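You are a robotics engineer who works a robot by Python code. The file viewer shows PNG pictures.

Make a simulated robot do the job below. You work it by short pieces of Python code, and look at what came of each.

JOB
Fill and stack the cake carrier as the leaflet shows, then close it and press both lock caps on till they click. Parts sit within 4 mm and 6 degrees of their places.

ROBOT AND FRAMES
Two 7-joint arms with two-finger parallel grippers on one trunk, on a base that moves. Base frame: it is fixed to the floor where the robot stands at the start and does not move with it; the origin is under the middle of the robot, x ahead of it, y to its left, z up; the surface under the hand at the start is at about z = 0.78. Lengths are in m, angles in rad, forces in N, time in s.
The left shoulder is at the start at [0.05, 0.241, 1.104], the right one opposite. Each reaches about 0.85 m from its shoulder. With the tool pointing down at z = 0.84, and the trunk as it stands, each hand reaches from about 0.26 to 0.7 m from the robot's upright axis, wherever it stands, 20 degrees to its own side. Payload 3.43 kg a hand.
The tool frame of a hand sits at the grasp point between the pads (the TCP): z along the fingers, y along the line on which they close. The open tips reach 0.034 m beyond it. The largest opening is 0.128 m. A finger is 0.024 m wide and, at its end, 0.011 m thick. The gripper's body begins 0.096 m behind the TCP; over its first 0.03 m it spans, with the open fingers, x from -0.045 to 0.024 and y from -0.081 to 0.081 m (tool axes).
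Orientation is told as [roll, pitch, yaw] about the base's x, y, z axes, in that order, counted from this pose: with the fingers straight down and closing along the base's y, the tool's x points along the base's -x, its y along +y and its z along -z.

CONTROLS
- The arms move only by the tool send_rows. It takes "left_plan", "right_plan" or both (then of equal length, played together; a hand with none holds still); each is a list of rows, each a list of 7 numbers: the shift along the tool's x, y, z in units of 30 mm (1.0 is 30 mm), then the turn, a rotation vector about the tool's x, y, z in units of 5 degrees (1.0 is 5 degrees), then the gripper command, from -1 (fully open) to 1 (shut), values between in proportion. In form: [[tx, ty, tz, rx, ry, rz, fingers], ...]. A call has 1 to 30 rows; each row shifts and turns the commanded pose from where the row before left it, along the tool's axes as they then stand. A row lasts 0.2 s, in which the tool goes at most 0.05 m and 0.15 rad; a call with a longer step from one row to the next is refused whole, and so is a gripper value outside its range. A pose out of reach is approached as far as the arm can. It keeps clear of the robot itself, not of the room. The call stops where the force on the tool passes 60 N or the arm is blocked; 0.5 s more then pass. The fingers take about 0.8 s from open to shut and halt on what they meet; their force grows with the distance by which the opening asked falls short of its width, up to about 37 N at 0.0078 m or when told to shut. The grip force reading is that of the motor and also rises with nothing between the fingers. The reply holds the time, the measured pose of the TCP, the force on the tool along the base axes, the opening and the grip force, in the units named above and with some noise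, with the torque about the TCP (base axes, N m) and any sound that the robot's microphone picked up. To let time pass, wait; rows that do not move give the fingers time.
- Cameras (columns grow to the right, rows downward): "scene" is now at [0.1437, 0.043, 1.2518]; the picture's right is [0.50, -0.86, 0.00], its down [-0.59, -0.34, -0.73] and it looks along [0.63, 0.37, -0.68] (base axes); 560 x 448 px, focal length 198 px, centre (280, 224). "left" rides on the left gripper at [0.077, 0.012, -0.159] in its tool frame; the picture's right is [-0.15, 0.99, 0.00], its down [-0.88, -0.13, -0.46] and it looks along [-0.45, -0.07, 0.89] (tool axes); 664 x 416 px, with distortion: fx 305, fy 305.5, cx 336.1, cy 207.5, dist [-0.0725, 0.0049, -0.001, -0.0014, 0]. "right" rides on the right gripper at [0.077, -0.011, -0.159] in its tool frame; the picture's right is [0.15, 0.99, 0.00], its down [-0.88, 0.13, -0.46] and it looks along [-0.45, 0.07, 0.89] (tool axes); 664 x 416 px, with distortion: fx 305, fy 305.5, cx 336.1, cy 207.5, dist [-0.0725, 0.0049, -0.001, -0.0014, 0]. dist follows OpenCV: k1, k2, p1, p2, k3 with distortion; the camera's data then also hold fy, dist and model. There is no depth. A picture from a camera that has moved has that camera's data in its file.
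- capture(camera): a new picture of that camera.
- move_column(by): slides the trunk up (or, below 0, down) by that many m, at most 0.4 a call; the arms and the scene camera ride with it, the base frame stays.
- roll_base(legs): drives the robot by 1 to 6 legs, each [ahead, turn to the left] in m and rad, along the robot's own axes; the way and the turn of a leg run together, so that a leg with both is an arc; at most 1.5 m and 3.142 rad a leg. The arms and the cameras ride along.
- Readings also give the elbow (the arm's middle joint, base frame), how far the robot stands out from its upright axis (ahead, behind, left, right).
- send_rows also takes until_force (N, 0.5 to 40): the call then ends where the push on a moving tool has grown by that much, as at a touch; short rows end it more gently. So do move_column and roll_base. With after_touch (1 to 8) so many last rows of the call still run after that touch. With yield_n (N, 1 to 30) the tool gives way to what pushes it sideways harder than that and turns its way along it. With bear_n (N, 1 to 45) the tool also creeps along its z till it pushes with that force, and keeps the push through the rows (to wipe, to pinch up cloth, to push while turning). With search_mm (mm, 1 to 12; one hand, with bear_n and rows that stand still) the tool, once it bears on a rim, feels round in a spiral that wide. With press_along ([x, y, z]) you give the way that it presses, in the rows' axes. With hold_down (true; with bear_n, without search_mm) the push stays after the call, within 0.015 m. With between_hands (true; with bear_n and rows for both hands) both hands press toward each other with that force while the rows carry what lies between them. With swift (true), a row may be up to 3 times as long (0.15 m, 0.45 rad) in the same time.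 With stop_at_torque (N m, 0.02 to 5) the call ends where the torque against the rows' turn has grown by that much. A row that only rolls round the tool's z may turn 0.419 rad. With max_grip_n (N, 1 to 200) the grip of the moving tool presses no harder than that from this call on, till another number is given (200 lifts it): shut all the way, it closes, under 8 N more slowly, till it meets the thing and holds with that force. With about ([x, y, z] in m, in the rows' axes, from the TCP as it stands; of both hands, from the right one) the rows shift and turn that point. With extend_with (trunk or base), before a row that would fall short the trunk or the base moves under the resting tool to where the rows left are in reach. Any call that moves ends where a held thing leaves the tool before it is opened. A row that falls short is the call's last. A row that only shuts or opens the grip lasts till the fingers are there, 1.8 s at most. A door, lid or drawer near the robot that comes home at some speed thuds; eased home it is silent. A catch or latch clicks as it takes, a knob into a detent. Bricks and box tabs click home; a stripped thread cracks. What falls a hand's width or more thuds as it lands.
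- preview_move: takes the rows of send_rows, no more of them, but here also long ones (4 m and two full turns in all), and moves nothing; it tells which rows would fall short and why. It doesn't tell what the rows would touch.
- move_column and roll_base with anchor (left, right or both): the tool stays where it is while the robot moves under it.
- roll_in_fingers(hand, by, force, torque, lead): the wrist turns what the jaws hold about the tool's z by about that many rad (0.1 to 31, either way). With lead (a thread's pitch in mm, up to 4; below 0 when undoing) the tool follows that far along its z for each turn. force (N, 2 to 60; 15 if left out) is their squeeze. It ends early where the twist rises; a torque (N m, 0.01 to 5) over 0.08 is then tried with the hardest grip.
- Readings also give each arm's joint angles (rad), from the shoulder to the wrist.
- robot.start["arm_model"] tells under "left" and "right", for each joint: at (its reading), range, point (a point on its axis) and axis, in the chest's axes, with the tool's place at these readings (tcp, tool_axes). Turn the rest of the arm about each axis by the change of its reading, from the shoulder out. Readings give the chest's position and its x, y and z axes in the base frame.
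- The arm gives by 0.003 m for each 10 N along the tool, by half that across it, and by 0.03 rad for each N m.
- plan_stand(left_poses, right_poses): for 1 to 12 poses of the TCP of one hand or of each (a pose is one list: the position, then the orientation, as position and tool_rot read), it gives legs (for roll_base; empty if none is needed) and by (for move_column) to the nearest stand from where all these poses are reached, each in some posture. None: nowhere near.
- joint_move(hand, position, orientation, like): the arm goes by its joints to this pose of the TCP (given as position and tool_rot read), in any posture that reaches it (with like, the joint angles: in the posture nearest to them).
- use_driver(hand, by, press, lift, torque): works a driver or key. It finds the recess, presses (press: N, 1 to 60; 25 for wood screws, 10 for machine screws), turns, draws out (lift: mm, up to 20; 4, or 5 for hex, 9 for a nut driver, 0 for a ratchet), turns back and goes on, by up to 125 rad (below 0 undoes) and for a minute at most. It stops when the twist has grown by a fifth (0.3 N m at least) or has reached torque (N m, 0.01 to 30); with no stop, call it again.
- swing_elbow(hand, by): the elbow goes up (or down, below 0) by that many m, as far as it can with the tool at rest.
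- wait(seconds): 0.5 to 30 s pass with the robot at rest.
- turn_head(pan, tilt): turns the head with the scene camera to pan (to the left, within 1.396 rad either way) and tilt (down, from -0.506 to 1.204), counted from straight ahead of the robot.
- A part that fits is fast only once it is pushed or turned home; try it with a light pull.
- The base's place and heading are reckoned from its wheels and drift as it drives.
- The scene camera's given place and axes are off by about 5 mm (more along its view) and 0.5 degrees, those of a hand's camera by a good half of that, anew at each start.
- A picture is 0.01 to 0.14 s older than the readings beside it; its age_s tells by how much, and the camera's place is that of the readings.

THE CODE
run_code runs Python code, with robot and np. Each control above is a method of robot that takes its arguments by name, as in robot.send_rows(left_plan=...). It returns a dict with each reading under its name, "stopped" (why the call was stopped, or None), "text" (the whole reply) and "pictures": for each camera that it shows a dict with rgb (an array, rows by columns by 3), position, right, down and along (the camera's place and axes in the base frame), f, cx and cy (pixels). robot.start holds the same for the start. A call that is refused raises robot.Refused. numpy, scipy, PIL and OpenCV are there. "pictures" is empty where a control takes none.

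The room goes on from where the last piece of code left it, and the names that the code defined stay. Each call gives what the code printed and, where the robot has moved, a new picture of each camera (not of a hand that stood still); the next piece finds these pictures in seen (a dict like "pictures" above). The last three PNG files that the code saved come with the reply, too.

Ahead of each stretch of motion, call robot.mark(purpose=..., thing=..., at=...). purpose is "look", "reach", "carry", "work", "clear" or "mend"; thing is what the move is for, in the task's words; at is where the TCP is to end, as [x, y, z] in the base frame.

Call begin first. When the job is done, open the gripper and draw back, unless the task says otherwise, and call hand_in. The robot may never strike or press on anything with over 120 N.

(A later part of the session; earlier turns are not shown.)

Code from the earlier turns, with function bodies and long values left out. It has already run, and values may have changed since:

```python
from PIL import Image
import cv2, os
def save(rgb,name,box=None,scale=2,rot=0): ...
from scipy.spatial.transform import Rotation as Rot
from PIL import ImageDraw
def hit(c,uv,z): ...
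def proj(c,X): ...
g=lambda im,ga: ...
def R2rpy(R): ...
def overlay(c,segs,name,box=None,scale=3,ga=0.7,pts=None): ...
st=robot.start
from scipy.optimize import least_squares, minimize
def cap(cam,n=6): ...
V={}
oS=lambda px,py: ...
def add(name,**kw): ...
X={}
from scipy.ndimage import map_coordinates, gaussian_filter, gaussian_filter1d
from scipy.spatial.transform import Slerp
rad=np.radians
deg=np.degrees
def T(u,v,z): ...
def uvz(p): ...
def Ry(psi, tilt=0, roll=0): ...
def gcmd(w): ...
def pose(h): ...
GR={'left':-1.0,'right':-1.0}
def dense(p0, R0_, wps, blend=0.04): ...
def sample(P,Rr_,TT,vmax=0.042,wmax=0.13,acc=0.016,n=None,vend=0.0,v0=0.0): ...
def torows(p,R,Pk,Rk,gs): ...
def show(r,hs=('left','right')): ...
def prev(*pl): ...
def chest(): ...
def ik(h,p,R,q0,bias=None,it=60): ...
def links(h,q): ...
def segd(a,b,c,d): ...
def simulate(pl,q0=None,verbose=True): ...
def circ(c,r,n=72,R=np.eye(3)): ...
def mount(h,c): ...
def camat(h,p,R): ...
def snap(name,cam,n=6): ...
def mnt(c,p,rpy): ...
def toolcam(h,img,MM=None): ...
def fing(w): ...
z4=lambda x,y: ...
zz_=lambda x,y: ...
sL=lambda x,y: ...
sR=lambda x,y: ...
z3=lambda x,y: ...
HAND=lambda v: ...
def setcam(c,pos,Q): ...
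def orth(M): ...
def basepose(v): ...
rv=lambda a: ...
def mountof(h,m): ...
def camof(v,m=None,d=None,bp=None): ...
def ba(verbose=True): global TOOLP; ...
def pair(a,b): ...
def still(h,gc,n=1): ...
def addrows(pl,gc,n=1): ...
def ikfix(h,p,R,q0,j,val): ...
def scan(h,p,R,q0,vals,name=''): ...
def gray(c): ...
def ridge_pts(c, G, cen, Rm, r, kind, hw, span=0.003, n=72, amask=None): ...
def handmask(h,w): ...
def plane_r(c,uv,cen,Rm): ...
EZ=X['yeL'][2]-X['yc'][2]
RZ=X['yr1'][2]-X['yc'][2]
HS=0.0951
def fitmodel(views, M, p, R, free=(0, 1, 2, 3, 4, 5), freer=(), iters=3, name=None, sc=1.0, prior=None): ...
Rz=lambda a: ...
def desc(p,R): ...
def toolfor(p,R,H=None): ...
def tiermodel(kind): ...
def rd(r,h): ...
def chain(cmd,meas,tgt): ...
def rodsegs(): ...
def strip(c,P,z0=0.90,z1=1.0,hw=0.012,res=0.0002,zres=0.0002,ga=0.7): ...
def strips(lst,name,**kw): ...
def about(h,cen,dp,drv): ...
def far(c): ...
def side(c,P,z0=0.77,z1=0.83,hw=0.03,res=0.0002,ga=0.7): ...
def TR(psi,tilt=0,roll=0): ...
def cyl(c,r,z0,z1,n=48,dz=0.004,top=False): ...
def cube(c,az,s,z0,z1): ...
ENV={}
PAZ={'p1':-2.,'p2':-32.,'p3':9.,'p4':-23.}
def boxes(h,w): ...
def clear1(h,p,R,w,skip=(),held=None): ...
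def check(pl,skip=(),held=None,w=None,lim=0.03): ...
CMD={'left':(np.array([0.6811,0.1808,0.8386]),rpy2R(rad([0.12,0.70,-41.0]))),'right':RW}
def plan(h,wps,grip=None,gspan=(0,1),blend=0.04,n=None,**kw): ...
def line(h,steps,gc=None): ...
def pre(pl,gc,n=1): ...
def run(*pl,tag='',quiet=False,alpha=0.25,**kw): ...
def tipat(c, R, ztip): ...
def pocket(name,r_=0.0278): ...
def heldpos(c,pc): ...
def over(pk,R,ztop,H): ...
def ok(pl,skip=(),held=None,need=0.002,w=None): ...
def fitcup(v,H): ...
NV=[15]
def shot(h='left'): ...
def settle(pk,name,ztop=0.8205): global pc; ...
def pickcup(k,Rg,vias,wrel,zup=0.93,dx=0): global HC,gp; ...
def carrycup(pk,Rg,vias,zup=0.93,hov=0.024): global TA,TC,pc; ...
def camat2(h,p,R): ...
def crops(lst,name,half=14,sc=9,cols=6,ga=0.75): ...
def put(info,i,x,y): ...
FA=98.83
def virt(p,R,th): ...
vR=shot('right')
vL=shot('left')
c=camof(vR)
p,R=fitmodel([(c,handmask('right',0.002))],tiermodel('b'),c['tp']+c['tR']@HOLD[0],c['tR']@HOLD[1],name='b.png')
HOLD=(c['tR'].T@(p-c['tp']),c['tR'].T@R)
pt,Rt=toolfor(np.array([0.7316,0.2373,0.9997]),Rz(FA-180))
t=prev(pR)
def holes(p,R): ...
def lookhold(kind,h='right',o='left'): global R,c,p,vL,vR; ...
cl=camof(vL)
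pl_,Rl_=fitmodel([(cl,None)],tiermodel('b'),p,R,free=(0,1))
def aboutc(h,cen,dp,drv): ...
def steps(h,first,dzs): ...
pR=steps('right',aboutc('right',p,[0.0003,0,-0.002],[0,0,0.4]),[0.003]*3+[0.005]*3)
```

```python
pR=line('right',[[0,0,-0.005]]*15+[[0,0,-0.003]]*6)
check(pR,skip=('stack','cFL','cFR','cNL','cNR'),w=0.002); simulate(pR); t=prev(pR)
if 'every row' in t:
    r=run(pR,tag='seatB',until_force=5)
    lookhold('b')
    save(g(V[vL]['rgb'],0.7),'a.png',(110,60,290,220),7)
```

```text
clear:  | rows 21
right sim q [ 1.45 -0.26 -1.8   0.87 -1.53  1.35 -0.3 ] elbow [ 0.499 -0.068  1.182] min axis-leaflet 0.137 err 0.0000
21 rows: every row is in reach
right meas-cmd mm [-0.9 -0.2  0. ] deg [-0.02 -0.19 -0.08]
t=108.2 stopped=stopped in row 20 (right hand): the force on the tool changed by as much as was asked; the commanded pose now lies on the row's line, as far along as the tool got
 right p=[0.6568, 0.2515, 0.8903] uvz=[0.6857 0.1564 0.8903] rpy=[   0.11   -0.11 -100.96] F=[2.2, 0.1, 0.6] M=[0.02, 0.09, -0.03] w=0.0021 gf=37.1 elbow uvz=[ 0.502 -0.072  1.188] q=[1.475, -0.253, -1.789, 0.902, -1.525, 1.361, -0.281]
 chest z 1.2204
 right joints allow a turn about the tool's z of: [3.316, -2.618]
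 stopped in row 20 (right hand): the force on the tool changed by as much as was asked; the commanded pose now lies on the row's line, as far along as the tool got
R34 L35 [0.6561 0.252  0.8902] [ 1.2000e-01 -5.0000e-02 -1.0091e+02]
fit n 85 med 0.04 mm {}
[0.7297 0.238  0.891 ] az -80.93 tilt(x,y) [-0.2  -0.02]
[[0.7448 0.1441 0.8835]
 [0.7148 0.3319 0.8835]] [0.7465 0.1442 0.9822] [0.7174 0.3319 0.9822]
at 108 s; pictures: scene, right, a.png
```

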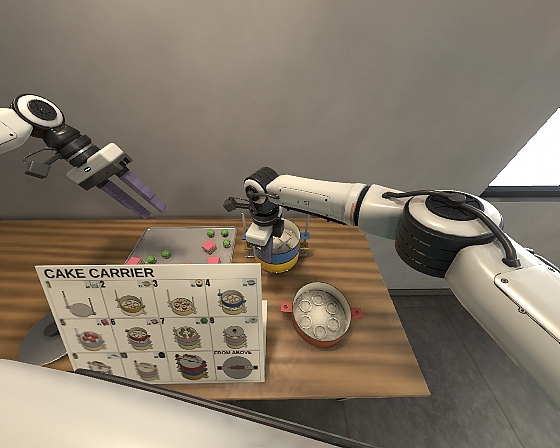

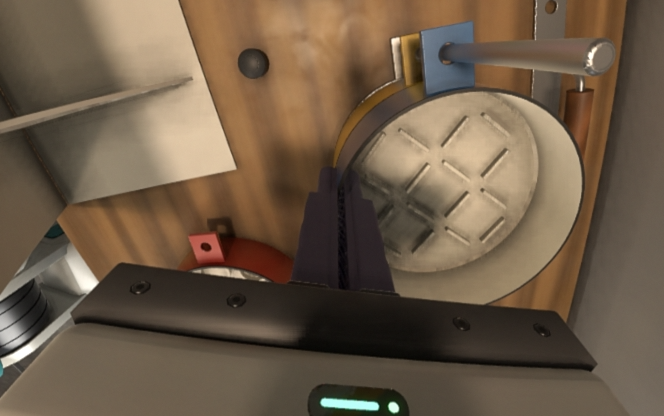

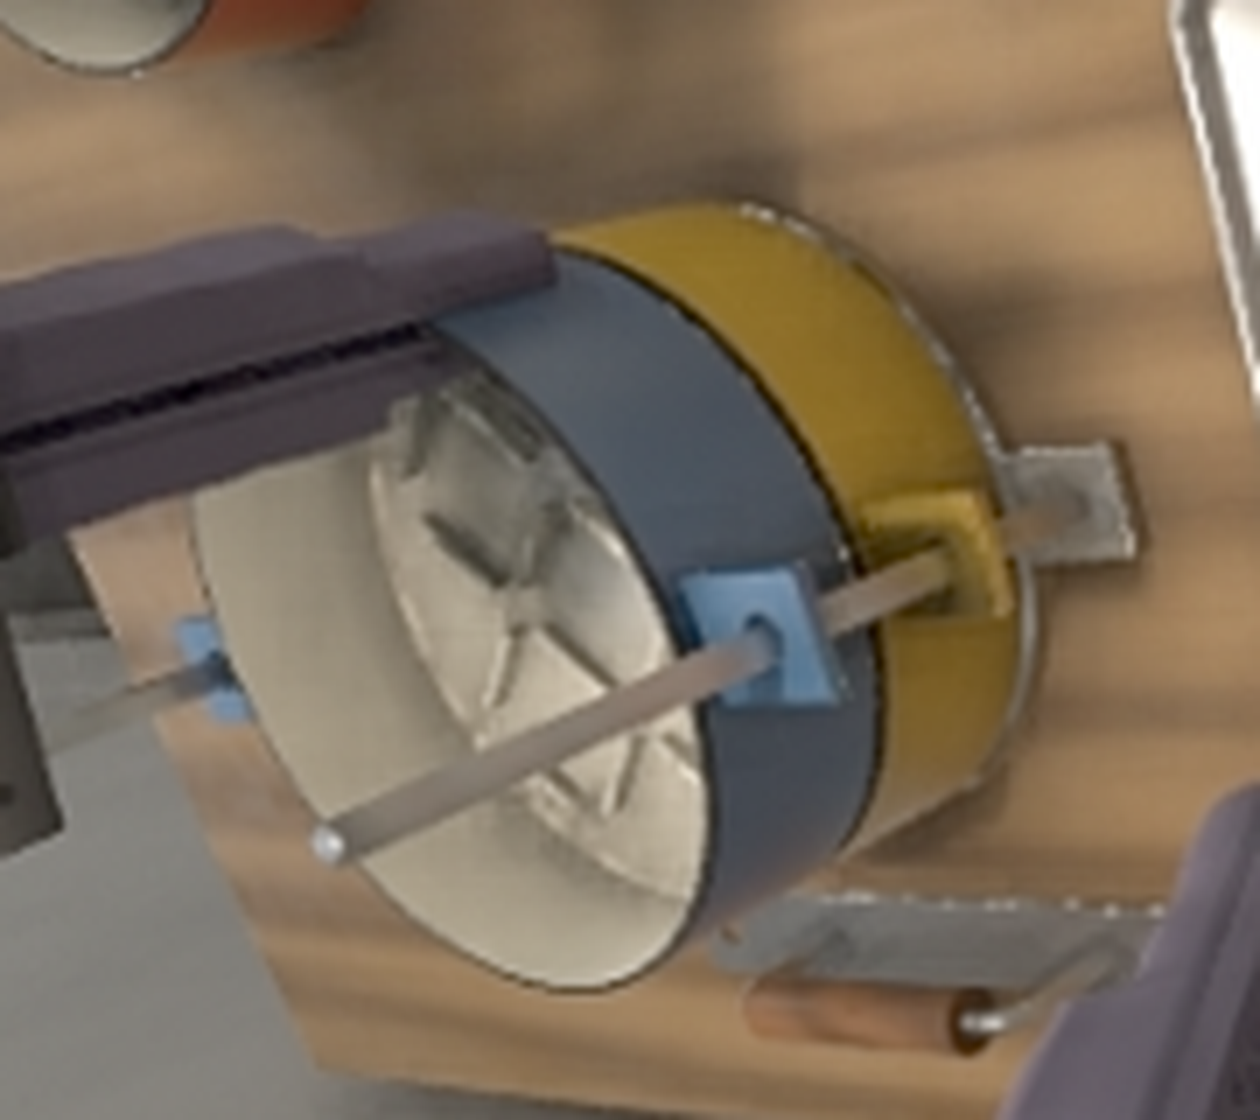

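```python
def orthoT(c,cen,az,half,res=0.0002,grid=0.01,ga=0.8,z=None):
    s=np.arange(-half,half,res)+res/2; A,B=np.meshgrid(s,s)
    Xs=np.array(cen)+np.c_[A.ravel(),-B.ravel(),0*A.ravel()]@Rz(az).T
    uv=proj(c,Xs).astype(np.float32)
    im=Image.fromarray(cv2.remap(g(c['rgb'],ga),uv[:,0].reshape(A.shape),uv[:,1].reshape(A.shape),cv2.INTER_CUBIC)); d=ImageDraw.Draw(im,'RGBA')
    if grid:
        for t in np.arange(-np.floor(half/grid)*grid,half,grid):
            x=(t+half)/res; d.line([(x,0),(x,im.height)],fill=(0,255,255,60)); d.line([(0,x),(im.width,x)],fill=(0,255,255,60)); d.text((x+1,0),'%d'%round(t*1000),fill=(255,0,0))
    return im
c=camof(vR); orthoT(c,p+[0,0,RZ],-80.93+45,0.08,0.00016).save('a.png')
def polyfit_sq(views,cen,az,s,z,free_z=False,free_s=True,iters=3):
    # top face of a pink slice: edges in the red-minus-green channel
    Gs=[gaussian_filter(np.asarray(c['rgb'],float)[...,0]-np.asarray(c['rgb'],float)[...,1],0.4) for c,_ in views]
    x=np.array([cen[0],cen[1],rad(az),s,z])
    for it in range(iters):
        D=[]
        for (c,mk),G in zip(views,Gs):
            for k in range(4):
                a=x[2]+k*np.pi/2; n=np.array([np.cos(a),np.sin(a),0]); t=np.array([-n[1],n[0],0]); off=np.linspace(-0.004,0.004,81)
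                for u in np.linspace(-0.36,0.36,9)*x[3]:
                    base=np.array([x[0],x[1],x[4]])+n*x[3]/2+t*u; uv=proj(c,base+np.outer(off,n))
                    if (uv<1).any() or (uv[:,0]>662).any() or (uv[:,1]>414).any() or (mk and not (mk(uv[25]) and mk(uv[55]))): continue
                    pr=map_coordinates(G,[uv[:,1],uv[:,0]],order=1); top=np.median(pr[:12])
                    if top<35: continue
                    j=np.argmax(pr<0.72*top)
                    if j==0: continue
                    D.append((c,k,uv[j]))
        def res(y):
            o=[]
            for c,k,uv in D:
                q=hit(c,uv,y[4]); a=y[2]+k*np.pi/2; o.append(((q[0]-y[0])*np.cos(a)+(q[1]-y[1])*np.sin(a)-y[3]/2)/0.0002)
            return np.r_[o,(y[4]-z)/(0.003 if free_z else 1e-5),(y[3]-s)/(0.003 if free_s else 1e-5)]
        r_=least_squares(res,x,loss='cauchy',x_scale=[.001,.001,.02,.001,.001]); x=r_.x
    return x,len(D),np.median(np.abs(r_.fun))*0.2
PK={}
for k in ('p1','p2','p3','p4'):
    vs=[(camof(v),handmask(HAND(v),V[v].get('w',0.128))) for v in ('L29','L26','L3','L12','L13','R3')]
    x,n_,m_=polyfit_sq(vs,X[k],PAZ[k],0.033,0.812,free_z=True); print(k,x[[0,1,3,4]].round(4),deg(x[2]).round(1),n_,round(m_,2))
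    x,n_,m_=polyfit_sq(vs[:1],x[:2],deg(x[2]),x[3],x[4]); print('   L29',x[[0,1,3,4]].round(4),deg(x[2]).round(1),n_,round(m_,2)); PK[k]=x
o=Image.new('RGB',(1400,350))
for i,k in enumerate(PK): o.paste(orthoT(camof('L29'),[PK[k][0],PK[k][1],PK[k][4]],deg(PK[k][2]),0.035),(350*i,0))
o.save('b.png')
```

```text
p1 [0.6131 0.6929 0.0336 0.8118] -4.6 135 0.22
   L29 [0.6136 0.6931 0.0329 0.8118] -4.7 36 0.08
p2 [0.618  0.512  0.0328 0.8113] -30.7 216 0.29
   L29 [0.619  0.5113 0.0328 0.8113] -30.6 36 0.01
p3 [0.6535 0.436  0.0328 0.8111] 11.3 216 0.27
   L29 [0.654  0.4349 0.0321 0.8111] 11.2 36 0.08
p4 [0.7155 0.4771 0.0323 0.8109] -24.8 187 0.28
   L29 [0.7168 0.4764 0.0323 0.8109] -24.5 36 0.1
at 108 s; pictures: a.png, b.png
```

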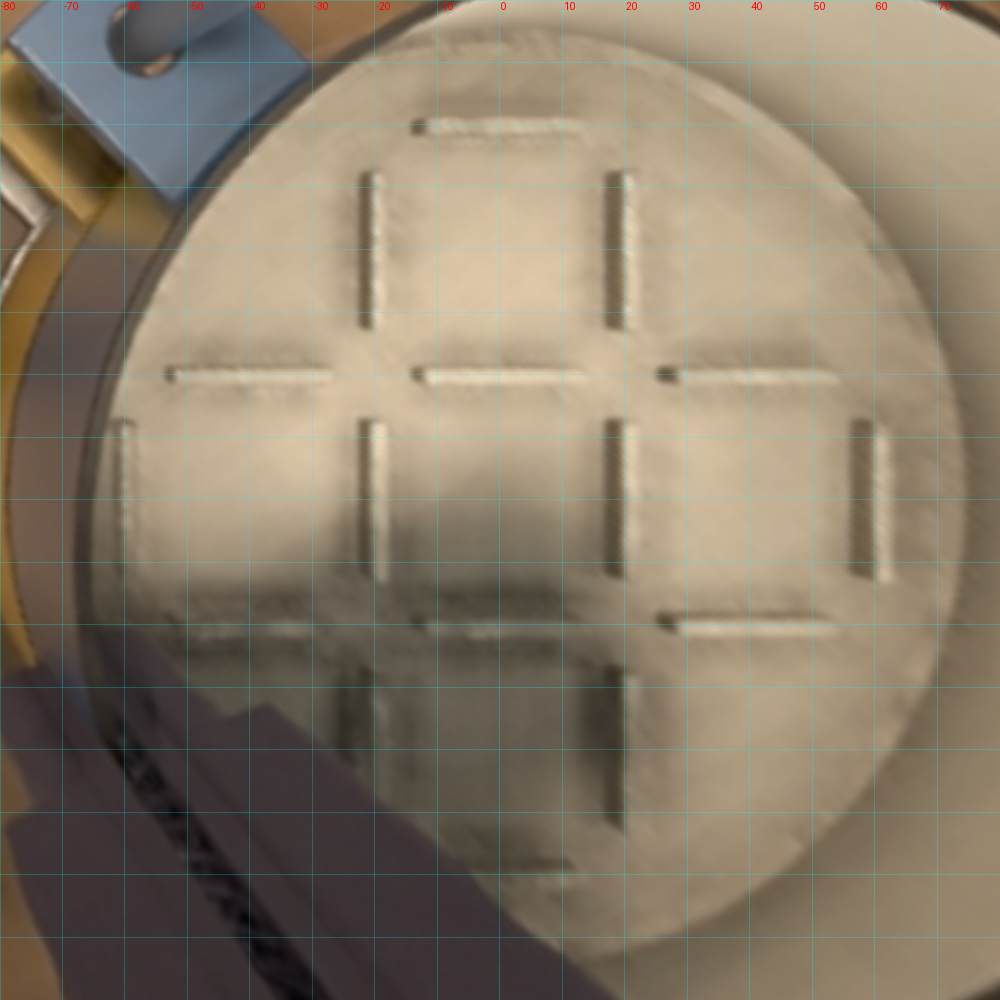

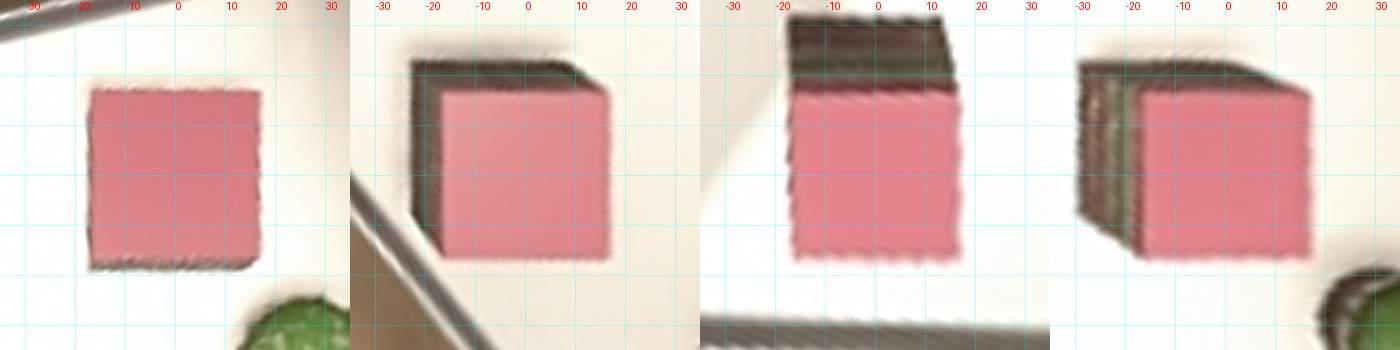

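```python
for k in ('cFL','cFR','cNL','cNR'): ENV.pop(k,None)
TC=np.array([0.7315,0.2375,0.891]); TA=99.0
ENV['stack']=np.vstack([cyl(TC,r_,0.785,0.891,120) for r_ in (0.0759,0.078)])
PZ=0.8113
PP={'p1':(np.array([0.6133,0.693,PZ]),-4.7),'p2':(np.array([0.6185,0.5117,PZ]),-30.6),'p3':(np.array([0.6538,0.4355,PZ]),11.2),'p4':(np.array([0.716,0.4768,PZ]),-24.7)}
for k,(c_,a_) in PP.items(): ENV[k]=cube(c_,a_,0.034,0.785,PZ)
RC=np.r_[((X['reL']+X['reR'])/2)[:2],0.8311]; RA=93.4
ar=rad(RA+80); rg=RC+0.0755*np.array([np.cos(ar),np.sin(ar),0]); rg[2]=0.831; Rrd=Ry(RA+80-270)
p0,Rn=CMD['right']; GR['right']=gcmd(0.026)
pR=plan('right',[(np.r_[p0[:2],0.975],Rn),(T(0.60,0.04,0.975),Rrd),(np.r_[rg[:2],0.93],Rrd),(rg,Rrd)],grip=gcmd(0.03),blend=[0.04,0.06,0.04],acc=0.014)
pR=pre(pR,gcmd(0.026)); ok(pR)
k='p3'; Rg=Ry(PP[k][1],-6); gp=tipat(PP[k][0],Rg,0.7965)
pL=plan('left',[(np.r_[gp[:2],0.91],Rg),(gp,Rg)],grip=gcmd(0.054),blend=0.05,acc=0.012,n=len(pR['rows'])); ok(pL)
```

```text
clear: stack 0.0104 fin-1@1, red 0.0127 tip-1@13, leaflet 0.0275 cam@15 | rows 15
arm-leaflet margin 0.096 q end [ 1.45  0.34 -2.    2.06 -1.91  1.22  0.29]
clear: p3 0.0100 tip-1@13, p2 0.0203 tip+1@14, rodL 0.0291 body@14 | rows 15
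arm-leaflet margin 0.064 q end [ 1.41  0.86 -1.83  1.5   1.57 -1.25  0.9 ]
at 108 s; pictures: scene
```

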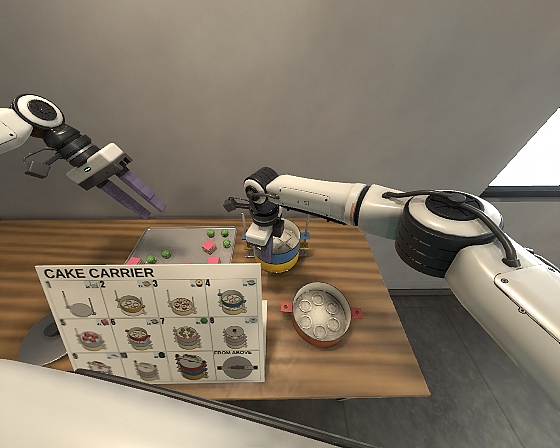

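```python
def handpts(h,p,R,w):
    o=[]
    for lo,hi in boxes(h,w).values():
        o.append(np.stack(np.meshgrid(*[np.linspace(a,b,max(2,int((b-a)/0.015)+1)) for a,b in zip(lo,hi)]),-1).reshape(-1,3))
    return np.vstack(o)@R.T+p
from scipy.spatial import cKDTree
def handhand(pL,pR):
    n=max(len(pL['P']),len(pR['P'])); m=9
    for i in range(n):
        a=min(i,len(pL['P'])-1); b=min(i,len(pR['P'])-1)
        m=min(m,cKDTree(handpts('left',pL['P'][a],pL['R'][a],0.06)).query(handpts('right',pR['P'][b],pR['R'][b],0.04))[0].min())
    print('hand-hand %.3f'%m); return m
assert handhand(pL,pR)>0.04
robot.mark(purpose='reach',thing='pink slice',at=[float(x) for x in gp])
r=run(pL,pR,tag='reachP3')
def close(h,n,tag=''):
    return run(addrows(dict(h=h,rows=[],P=[CMD[h][0]],R=[CMD[h][1]],g=1.0),1.0,1),tag=tag,max_grip_n=n)
def fitsq(v,cen,az):
    c=camof(v); x,n_,m_=polyfit_sq([(c,handmask('left',V[v]['w']-0.003))],cen,az,0.0329,cen[2],free_s=True)
    print('square',x[[0,1,3,4]].round(4),deg(x[2]).round(2),n_,round(m_,2)); return c,np.array([x[0],x[1],cen[2]]),deg(x[2])
v=shot(); c,pc,az=fitsq(v,*PP[k]); print('in tool',heldpos(c,pc).round(4),'yaw diff',az-deg(R2rpy(c['tR']))[2])
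if abs(heldpos(c,pc)[1])<0.004:
    r=close('left',4,'graspP3')
    v=shot(); c,pc,az=fitsq(v,pc,az); HC=heldpos(c,pc); HA=az-deg(R2rpy(c['tR']))[2]; print('held',HC.round(4),HA); del ENV[k]
```

```text
hand-hand 0.139
left meas-cmd mm [-1.2  0.3 -0.4] deg [ 0.09  0.15 -0.1 ]
right meas-cmd mm [-1.   0.6  0. ] deg [0.18 0.04 0.17]
t=111.7 stopped=None
 left p=[0.655, 0.4363, 0.83] uvz=[0.7099 0.3397 0.83  ] rpy=[ 0.11  6.13 11.12] F=[0.4, 0.3, 0.7] M=[-0.02, -0.02, -0.02] w=0.0536 gf=0.0 elbow uvz=[0.544 0.541 1.182] q=[1.414, 0.86, -1.838, 1.504, 1.576, -1.246, 0.899]
 right p=[0.4646, 0.0961, 0.831] uvz=[0.4735 0.0297 0.831 ] rpy=[-6.000e-02  1.700e-01 -9.643e+01] F=[0.0, -0.6, -0.2] M=[0.01, -0.02, 0.01] w=0.0297 gf=0.1 elbow uvz=[ 0.463 -0.253  1.174] q=[1.435, 0.353, -1.984, 2.066, -1.918, 1.234, 0.283]
 chest z 1.2205
 left joints allow a turn about the tool's z of: [3.84, -2.094]
 right joints allow a turn about the tool's z of: [3.316, -3.316]
square [0.6533 0.4361 0.0333 0.8113] 11.21 36 0.09
in tool [0.0005 0.0001 0.0187] yaw diff 0.060392873686209825
left meas-cmd mm [-0.9  0.2 -0.5] deg [ 0.06  0.11 -0.07]
t=114.2 stopped=None
 left p=[0.655, 0.4363, 0.8298] uvz=[0.7099 0.3397 0.8298] rpy=[ 0.11  6.13 11.12] F=[-1.3, -0.8, -0.4] M=[-0.01, -0.02, -0.01] w=0.0334 gf=4.1 elbow uvz=[0.544 0.541 1.182] q=[1.412, 0.86, -1.838, 1.504, 1.576, -1.244, 0.899]
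 chest z 1.2205
 left_mean force: [0.08, -0.09, 0.09]
 right_mean force: [-0.02, -0.07, 0.03]
 left joints allow a turn about the tool's z of: [3.84, -2.094]
square [0.6791 0.3071 0.0329 0.8113] 11.3 0 0.0
held [ 0.0002 -0.1315  0.0183] 0.1576256446351021
at 114 s; pictures: scene, right, left
```

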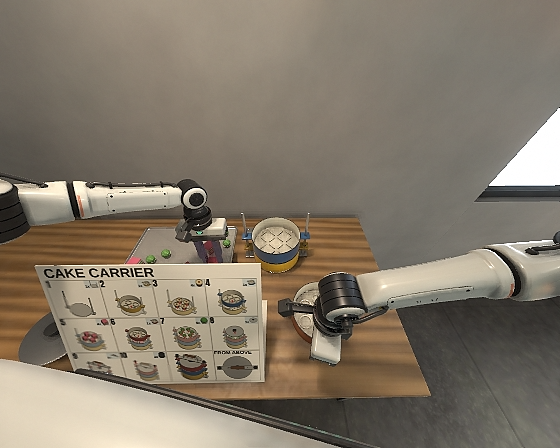

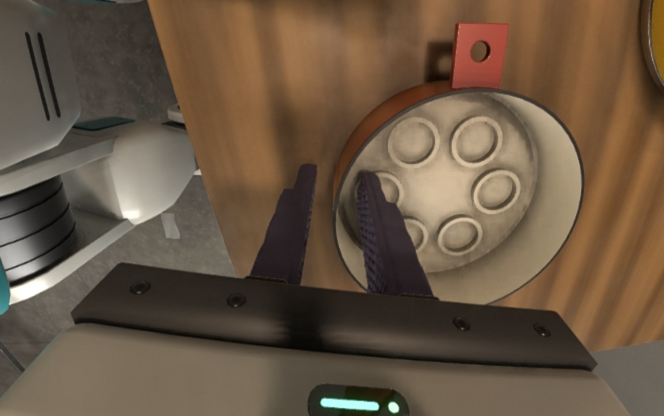

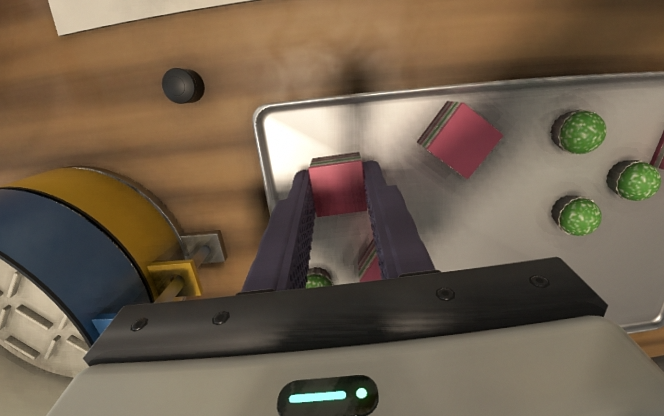

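```python
def fitheld(v,H):
    # slice between the closed fingers: y and yaw follow the hand; measure x from the front and back top edges
    c=camof(v); G=gaussian_filter(np.asarray(c['rgb'],float)[...,0]-np.asarray(c['rgb'],float)[...,1],0.4)
    cen=c['tp']+c['tR']@np.array([H[0],0,H[2]]); xh=c['tR'][:,0]*[1,1,0]; xh/=np.linalg.norm(xh); yh=np.cross([0,0,1],xh); e=[]
    for s in (1,-1):
        off=np.linspace(0.011,0.023,121); es=[]
        for u in np.linspace(-0.011,0.011,9):
            uv=proj(c,cen+yh*u+np.outer(off,s*xh)); pr=map_coordinates(G,[uv[:,1],uv[:,0]],order=1); es.append(off[np.argmax(pr<0.72*np.median(pr[:15]))])
        e.append(np.median(es))
    pc=cen+xh*(e[0]-e[1])/2; print('slice size %.4f'%(e[0]+e[1]),'held',heldpos(c,pc).round(4)); return c,pc
c,pc=fitheld(v,np.array([0.0005,0,0.0185])); HC=heldpos(c,pc)
BR_=0.0402/np.sqrt(2); ZP=0.8716
def carrypink(pk,psi,tilt,vias=None,hov=0.018):
    global TC,pc,Rg
    Rg=Ry(psi,tilt); hv=over(pocket(pk,BR_),Rg,ZP+hov,HC); p0,Rn=CMD['left']
    sl=Slerp([0,1],Rot.from_matrix([Rn,Rg]))
    a=np.r_[p0[:2],0.96]; b=np.r_[hv[:2],1.06]; d=uvz(p0)[1]-uvz(hv)[1]
    m=T(uvz(hv)[0]*0.5+uvz(p0)[0]*0.5,min(0.33,uvz(p0)[1]-0.005),1.06)
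    wps=[(a,sl(0.15).as_matrix()),(m,sl(0.55).as_matrix()),(b,Rg),(hv,Rg)] if d>0.27 else [(np.r_[p0[:2],0.87],Rn),(np.r_[p0[:2],1.06],sl(0.6).as_matrix()),(b,Rg),(hv,Rg)]
    if d>0.27: wps=[(np.r_[p0[:2],0.875],Rn),(m+T(0,0.03,0),sl(0.7).as_matrix()),(b,Rg),(hv,Rg)]
    pL=plan('left',wps,blend=[0.025,0.06,0.05],acc=0.014)
    o=check(pL,held=(HC,0.024,0.032,0.0),lim=0); ok(pL,held=(HC,0.024,0.032,0.0))
    assert handhand(pL,dict(P=[CMD['right'][0]],R=[CMD['right'][1]]))>0.04
    robot.mark(purpose='carry',thing='pink slice',at=[float(hv[0]),float(hv[1]),float(hv[2]-hov)])
    r=run(pL,tag='carryP'+pk)
    lookpink(pk)
def lookpink(pk):
    global TC,pc
    v=shot(); c,pc=fitheld(v,HC)
    p,R=fitmodel([(c,handmask('left',V[v]['w']))],tiermodel('b')[:1],TC,Rz(TA),free=(0,1,2),prior=[.003,.003,.0007,1,1,1]); print(desc(p,R))
    TC=p.copy(); print('offset',(pocket(pk,BR_)-pc).round(4),'yaw',deg(R2rpy(c['tR']))[2].round(2))
    im=orthoT(c,TC+[0,0,RZ],TA+45,0.08,0.0002); im.save('a.png')
def setpink(pk):
    c=camof('L%d'%NV[0]); d=(pocket(pk,BR_)-pc)[:2]+0.5*(c['tp']-CMD['left'][0])[:2]; dz=pc[2]-ZP
    pL=line('left',[[d[0],d[1],-0.004]]+[[0,0,-(dz-0.004-0.003)/2]]*2+[[0,0,-0.002]]*4)
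    r=run(pL,tag='placeP'+pk,until_force=2.0)
    lookpink(pk); print('top z',pc[2].round(4))
    ENV['s'+pk]=cube(pc,TA+45,0.034,ZP-0.02,ZP)
carrypink('NR',54.0,-6)
```

```text
slice size 0.0337 held [ 0.0005 -0.      0.0185]
clear:  | rows 17
clear: stack 0.0117 held@15, rodR 0.0262 body@17, p4 0.0279 held@1, rodL 0.0292 body@1 | rows 17
arm-leaflet margin 0.069 q end [ 1.54  0.3  -1.78  1.2   1.72 -1.32  1.88]
hand-hand 0.116
left meas-cmd mm [-0.   1.1 -0.5] deg [-0.2   0.14 -0.03]
t=118.0 stopped=None
 left p=[0.7093, 0.2081, 0.9074] uvz=[0.7315 0.1061 0.9074] rpy=[ 0.    6.25 53.97] F=[0.2, 1.0, -0.5] M=[-0.01, -0.01, -0.01] w=0.0338 gf=4.7 elbow uvz=[0.599 0.377 1.203] q=[1.524, 0.302, -1.766, 1.203, 1.71, -1.326, 1.88]
 chest z 1.2223
 left joints allow a turn about the tool's z of: [4.887, -1.047]
slice size 0.0337 held [ 0.0006 -0.      0.0185]
fit n 73 med 0.05 mm {}
[0.7321 0.2376 0.8905] az 99.00 tilt(x,y) [0. 0.]
offset [-0.0007 -0.0005 -0.0422] yaw 53.94
at 118 s; pictures: scene, left, a.png
```

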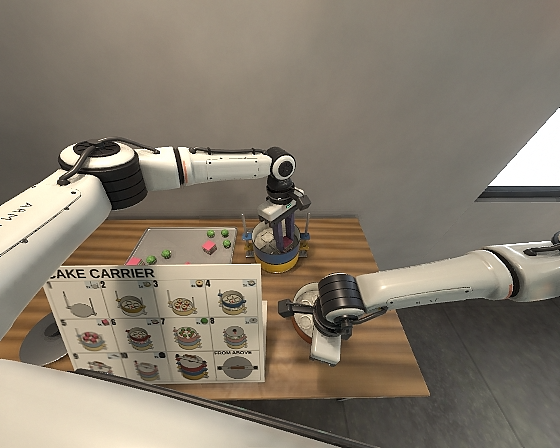

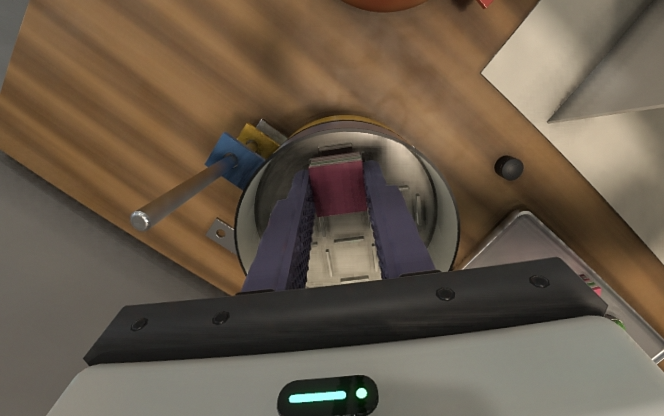

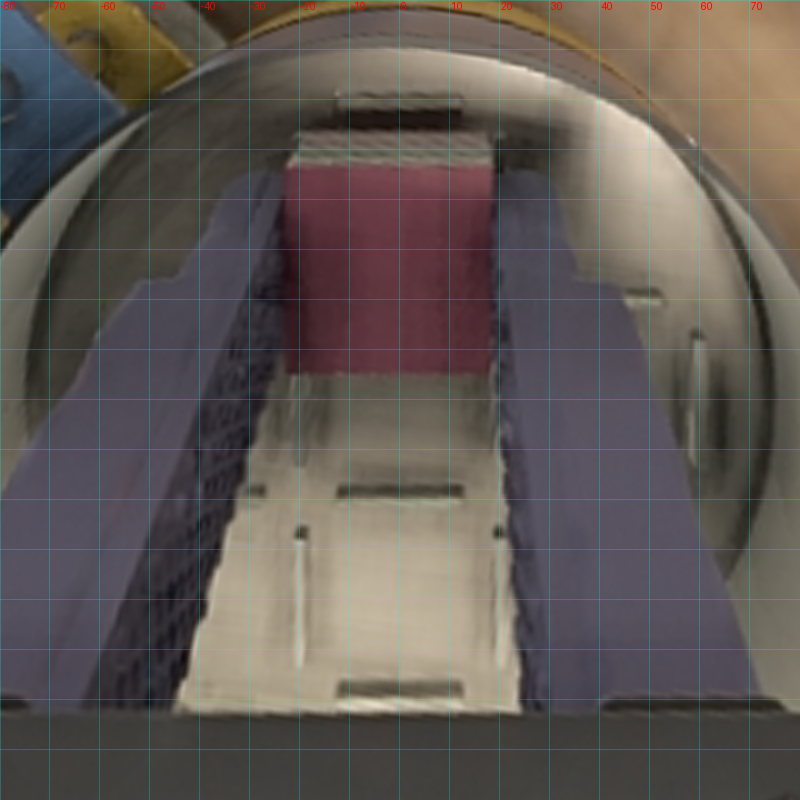

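```python
setpink('NR')
```

```text
left meas-cmd mm [0.9 1.5 0. ] deg [-0.14  0.03  0.16]
t=120.0 stopped=stopped in row 7 (left hand): the force on the tool changed by as much as was asked; the commanded pose now lies on the row's line, as far along as the tool got
 left p=[0.7102, 0.2085, 0.8899] uvz=[0.7325 0.1064 0.8899] rpy=[-0.06  6.19 54.14] F=[0.4, 0.8, 1.1] M=[0.01, -0.03, 0.01] w=0.0338 gf=4.5 elbow uvz=[0.597 0.372 1.194] q=[1.491, 0.293, -1.77, 1.182, 1.689, -1.302, 1.873]
 chest z 1.2222
 left joints allow a turn about the tool's z of: [4.887, -1.047]
 stopped in row 7 (left hand): the force on the tool changed by as much as was asked; the commanded pose now lies on the row's line, as far along as the tool got
slice size 0.0335 held [ 0.0005 -0.      0.0185]
fit n 68 med 0.05 mm {}
[0.7315 0.2375 0.8915] az 99.00 tilt(x,y) [0. 0.]
offset [-0.001  -0.     -0.0242] yaw 54.1
top z 0.8715
at 120 s; pictures: scene, left, a.png
```

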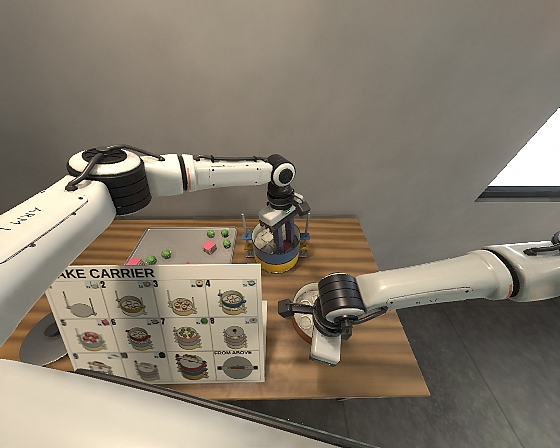

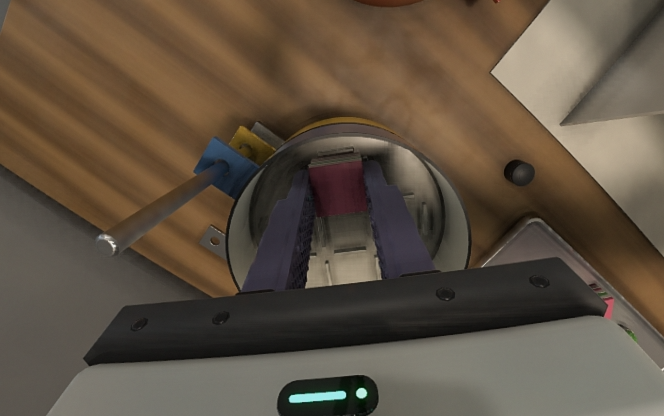

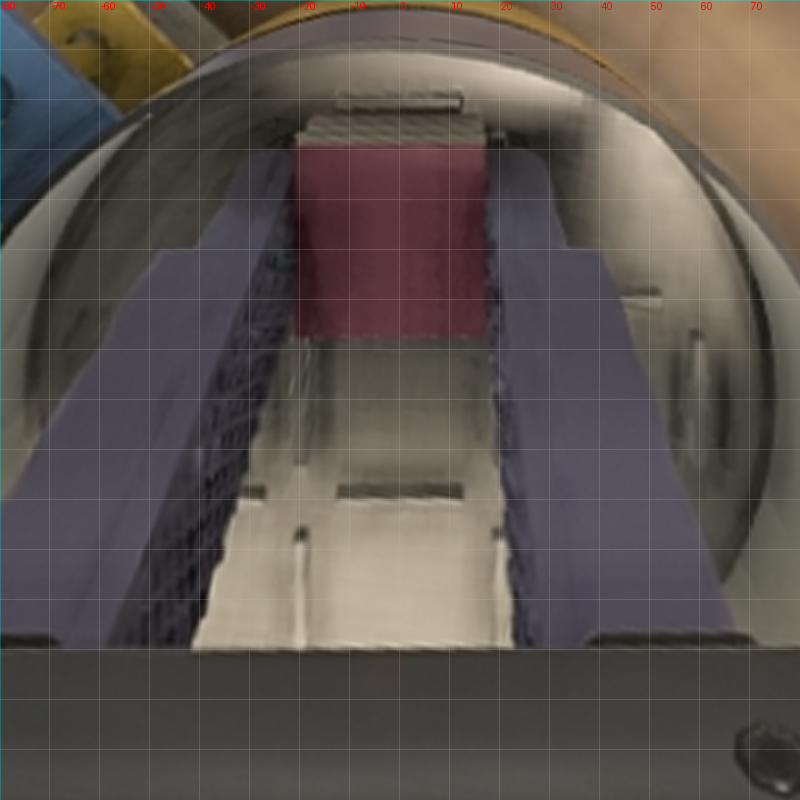

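```python
def pickover(gp,Rg,wrel,wopen,thing,zc=1.045,force=4,tag='',skip=()):
    p0,Rn=CMD['left']; GR['left']=gcmd(wrel); sl=Slerp([0,1],Rot.from_matrix([Rn,Rg])); a,b=uvz(p0),uvz(gp)
    if b[1]>0.43:
        wps=[(np.r_[p0[:2],zc],Rn),(T(0.5*(a[0]+b[0]),0.33,zc),sl(0.5).as_matrix()),(np.r_[gp[:2],0.89],Rg),(gp,Rg)]; bl=[0.05,0.06,0.035]
    else:
        wps=[(np.r_[p0[:2],zc],Rn),(np.r_[gp[:2],zc],sl(0.75).as_matrix()),(np.r_[gp[:2],0.89],Rg),(gp,Rg)]; bl=[0.05,0.06,0.02]
    pL=plan('left',wps,grip=gcmd(wopen),gspan=(1.0,2.5),blend=bl,acc=0.014)
    pL=pre(pL,gcmd(wrel)); ok(pL,skip=skip)
    assert handhand(pL,dict(P=[CMD['right'][0]],R=[CMD['right'][1]]))>0.04
    robot.mark(purpose='reach',thing=thing,at=[float(x) for x in gp])
    return run(addrows(pL,1.0,1),tag=tag,max_grip_n=force)
def pickpink(k,tilt,dpsi=0):
    global HC
    Rg=Ry(PP[k][1]+dpsi,tilt); gp=tipat(PP[k][0],Rg,0.7965)
    pickover(gp,Rg,0.042,0.052,'pink slice',tag='grasp'+k)
    v=shot(); c=camof(v); c,pc=fitheld(v,heldpos(c,PP[k][0])); HC=heldpos(c,pc); del ENV[k]
    assert 0.032<st['left_grip_width']<0.036
pickpink('p1',6)
carrypink('FL',54.0,6)
```

```text
clear: g1 0.0001 tip-1@22, sNR 0.0031 tip-1@1, p1 0.0090 tip-1@21, stack 0.0126 fin+1@2, rodR 0.0131 body@1, leaflet 0.0292 cam@19, rodL 0.0299 tip-1@10 | rows 22
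arm-leaflet margin 0.040 q end [ 1.42  1.41 -1.92  1.45  1.6  -0.98  0.02]
Traceback (most recent call last):
  File "code64", line 19, in <module>
    pickpink('p1',6)
    ~~~~~~~~^^^^^^^^
  File "code64", line 16, in pickpink
    pickover(gp,Rg,0.042,0.052,'pink slice',tag='grasp'+k)
    ~~~~~~~~^^^^^^^^^^^^^^^^^^^^^^^^^^^^^^^^^^^^^^^^^^^^^^
  File "code64", line 9, in pickover
    pL=pre(pL,gcmd(wrel)); ok(pL,skip=skip)
                           ~~^^^^^^^^^^^^^^
  File "code39", line 9, in ok
    if not good: raise RuntimeError('plan not ok: '+t)
                 ^^^^^^^^^^^^^^^^^^^^^^^^^^^^^^^^^^^^^
RuntimeError: plan not ok: every row is in reach
at 120 s; pictures: scene
```

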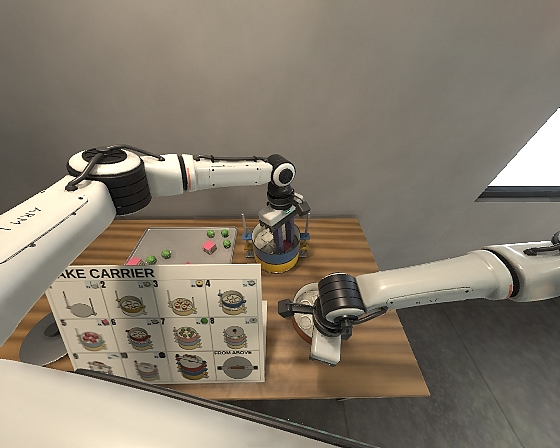

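```python
pickpink('p1',6,90)
carrypink('FL',54.0,6)
```

```text
clear: sNR 0.0031 tip-1@1, p1 0.0090 tip-1@21, g1 0.0118 tip-1@22, stack 0.0126 fin+1@2, rodR 0.0131 body@1, rodL 0.0282 tip-1@9 | rows 22
arm-leaflet margin 0.043 q end [ 1.49  1.32 -1.98  1.44  1.5  -1.09  1.72]
hand-hand 0.117
left meas-cmd mm [-0.4 -1.7  0.5] deg [-0.05 -0.17  0.22]
t=127.7 stopped=None
 left p=[0.6127, 0.6889, 0.8309] uvz=[0.7037 0.5957 0.8309] rpy=[-0.17 -5.96 85.54] F=[0.5, -0.3, 0.3] M=[0.01, 0.0, 0.02] w=0.0337 gf=4.4 elbow uvz=[0.437 0.638 1.201] q=[1.405, 1.325, -1.888, 1.442, 1.475, -1.101, 1.726]
 chest z 1.2255
 left joints allow a turn about the tool's z of: [4.712, -1.222]
slice size 0.0345 held [-0.0026 -0.      0.0192]
clear:  | rows 20
clear: g1 0.0098 held@1, stack 0.0117 held@18, rodL 0.0260 held@15 | rows 20
arm-leaflet margin 0.046 q end [ 1.51  0.32 -1.74  1.15  1.49 -1.4   1.86]
hand-hand 0.144
left meas-cmd mm [1.4 1.2 0.9] deg [-0.15 -0.24  0.06]
t=132.1 stopped=None
 left p=[0.7538, 0.2675, 0.9093] uvz=[0.784  0.1586 0.9093] rpy=[-0.29 -6.02 54.09] F=[0.5, 0.8, -0.1] M=[0.03, -0.04, -0.01] w=0.0340 gf=5.0 elbow uvz=[0.599 0.383 1.21 ] q=[1.545, 0.321, -1.805, 1.162, 1.541, -1.365, 1.864]
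 chest z 1.2235
 left joints allow a turn about the tool's z of: [4.712, -1.047]
slice size 0.0355 held [-0.0021 -0.      0.0192]
fit n 85 med 0.05 mm {}
[0.7322 0.2385 0.8907] az 99.00 tilt(x,y) [0. 0.]
offset [-0.0003  0.0007 -0.0434] yaw 54.1
at 132 s; pictures: scene, left, a.png
```

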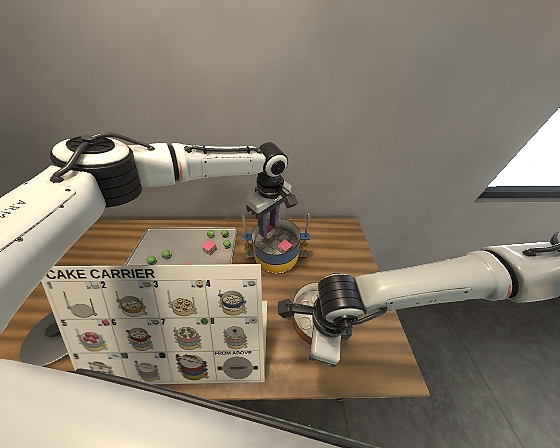

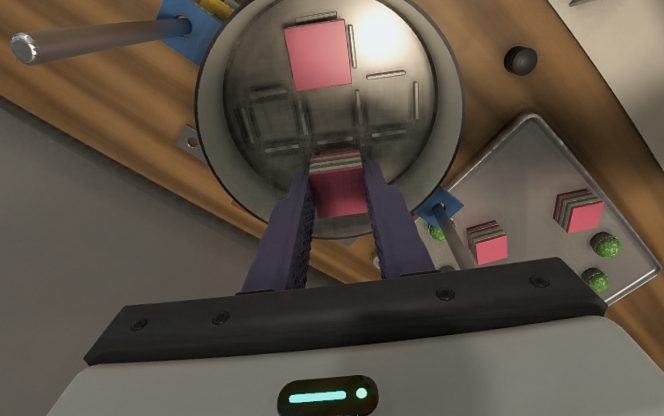

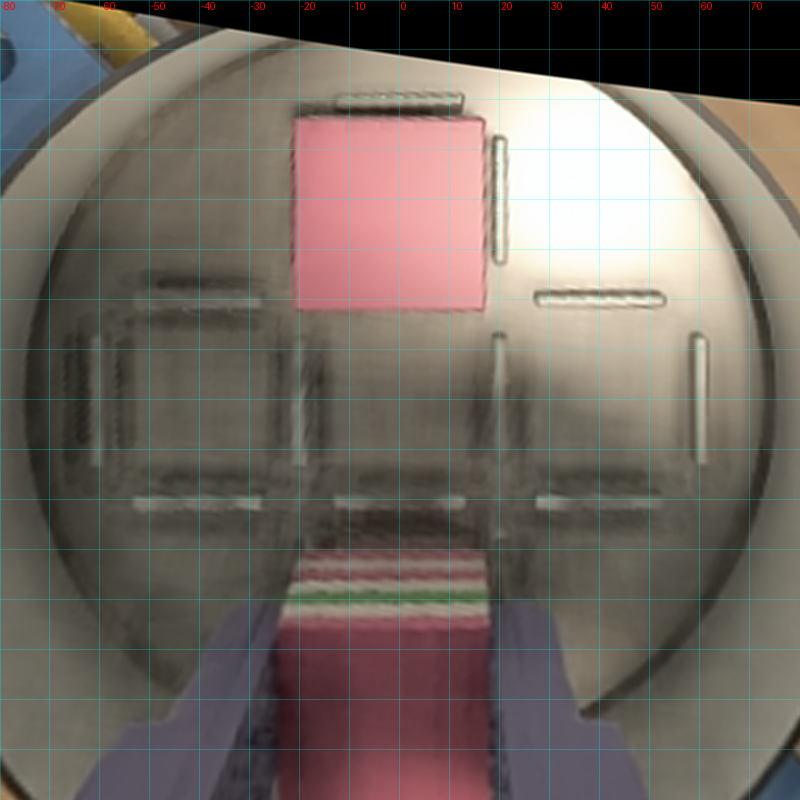

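```python
def fitheld(v,H):
    c=camof(v); G=gaussian_filter(np.asarray(c['rgb'],float)[...,0]-np.asarray(c['rgb'],float)[...,1],0.4)
    cen=c['tp']+c['tR']@np.array([H[0],0,H[2]]); xh=c['tR'][:,0]*[1,1,0]; xh/=np.linalg.norm(xh); yh=np.cross([0,0,1],xh); e=[]
    for s in (1,-1):
        off=np.linspace(0.011,0.023,121); es=[]
        for u in np.linspace(-0.011,0.011,9):
            uv=proj(c,cen+yh*u+np.outer(off,s*xh)); pr=map_coordinates(G,[uv[:,1],uv[:,0]],order=1); es.append(off[np.argmax(pr<0.72*np.median(pr[:15]))])
        e.append(np.median(es))
    pc=cen+xh*(0.0168-e[1]); print('slice size %.4f'%(e[0]+e[1]),'held',heldpos(c,pc).round(4)); return c,pc
c,pc=fitheld('L%d'%NV[0],HC); HC=heldpos(c,pc); print((pocket('FL',BR_)-pc).round(4))
setpink('FL')
```

```text
slice size 0.0355 held [-0.0031  0.      0.0193]
[-0.0008 -0.0001 -0.0434]
left meas-cmd mm [-0.2 -0.4  0. ] deg [-0.05 -0.09  0.05]
t=133.8 stopped=stopped in row 6 (left hand): the force on the tool changed by as much as was asked; the commanded pose now lies on the row's line, as far along as the tool got
 left p=[0.7522, 0.2663, 0.8899] uvz=[0.7822 0.1577 0.8899] rpy=[-0.17 -6.02 54.09] F=[-0.1, -0.1, 0.0] M=[-0.02, 0.01, 0.01] w=0.0340 gf=4.7 elbow uvz=[0.598 0.378 1.201] q=[1.51, 0.312, -1.81, 1.145, 1.52, -1.339, 1.862]
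 chest z 1.2235
 left joints allow a turn about the tool's z of: [4.712, -1.047]
 stopped in row 6 (left hand): the force on the tool changed by as much as was asked; the commanded pose now lies on the row's line, as far along as the tool got
slice size 0.0351 held [-0.0031  0.      0.0193]
fit n 84 med 0.05 mm {}
[0.7317 0.238  0.89  ] az 99.00 tilt(x,y) [0. 0.]
offset [-0.0004  0.0001 -0.0246] yaw 54.07
top z 0.8704
at 134 s; pictures: scene, left, a.png
```

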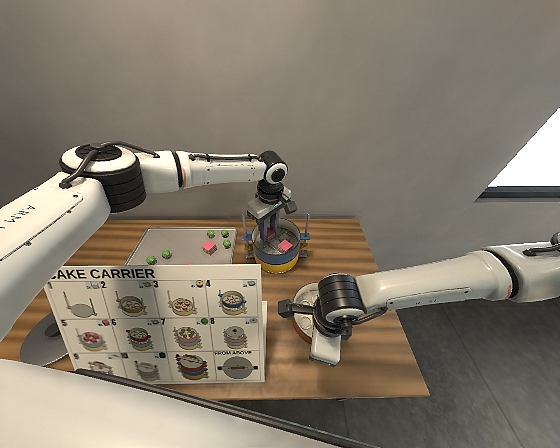

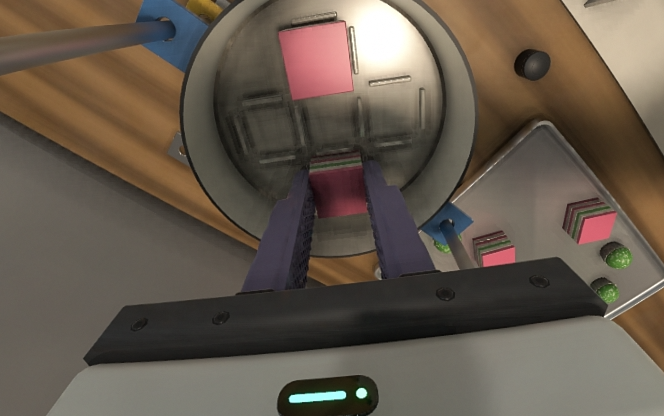

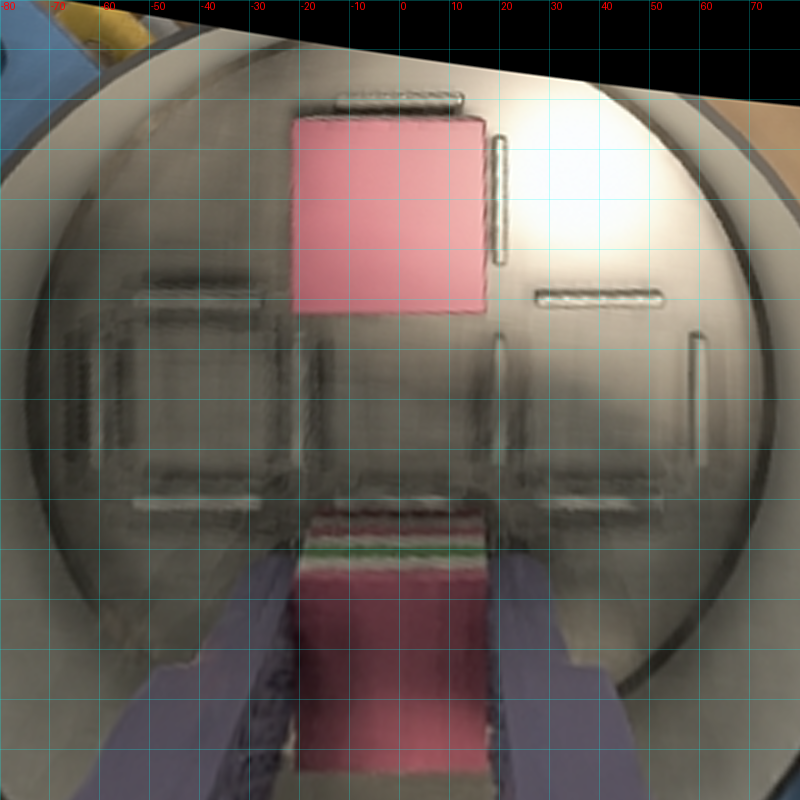

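```python
pickpink('p4',6)
carrypink('FR',-36.0,6)
```

```text
clear: sFL 0.0035 tip-1@1, p4 0.0090 tip-1@20, stack 0.0137 fin+1@2, rodL 0.0156 body@1, g6 0.0191 tip-1@21, g4 0.0231 tip+1@21 | rows 21
arm-leaflet margin 0.065 q end [ 1.39  0.91 -1.81  1.41  1.5  -1.07  0.16]
hand-hand 0.142
left meas-cmd mm [-0.2  2.  -0.1] deg [0.07 0.14 0.01]
t=140.5 stopped=None
 left p=[0.7136, 0.4798, 0.8303] uvz=[0.7741 0.3745 0.8303] rpy=[  0.    -5.84 -24.69] F=[-0.2, -1.0, 0.3] M=[0.01, -0.01, 0.03] w=0.0341 gf=3.1 elbow uvz=[0.531 0.557 1.178] q=[1.375, 0.918, -1.785, 1.412, 1.491, -1.089, 0.154]
 chest z 1.2230
 left joints allow a turn about the tool's z of: [3.142, -2.793]
slice size 0.0351 held [-0.0016  0.      0.0195]
clear:  | rows 18
clear: sNR 0.0081 held@17, sFL 0.0086 held@17, stack 0.0119 held@16, g6 0.0218 held@2, rodL 0.0266 held@10, rodR 0.0278 body@18, g4 0.0284 held@1 | rows 18
arm-leaflet margin 0.067 q end [ 1.5   0.27 -1.73  1.11  1.56 -1.28  0.28]
hand-hand 0.154
left meas-cmd mm [ 0.1 -0.1  0.2] deg [0.12 0.17 0.3 ]
t=144.6 stopped=None
 left p=[0.7613, 0.2165, 0.909] uvz=[0.7842 0.1071 0.909 ] rpy=[  0.    -5.79 -35.7 ] F=[-0.6, -0.2, -1.0] M=[-0.01, 0.04, 0.0] w=0.0341 gf=3.3 elbow uvz=[0.598 0.366 1.197] q=[1.506, 0.269, -1.73, 1.1, 1.567, -1.288, 0.276]
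 chest z 1.2213
 left joints allow a turn about the tool's z of: [3.142, -2.618]
slice size 0.0353 held [-0.0016 -0.      0.0195]
fit n 84 med 0.05 mm {}
[0.7321 0.2379 0.8904] az 99.00 tilt(x,y) [0. 0.]
offset [-0.0005  0.0001 -0.0432] yaw -35.79
at 145 s; pictures: scene, left, a.png
```

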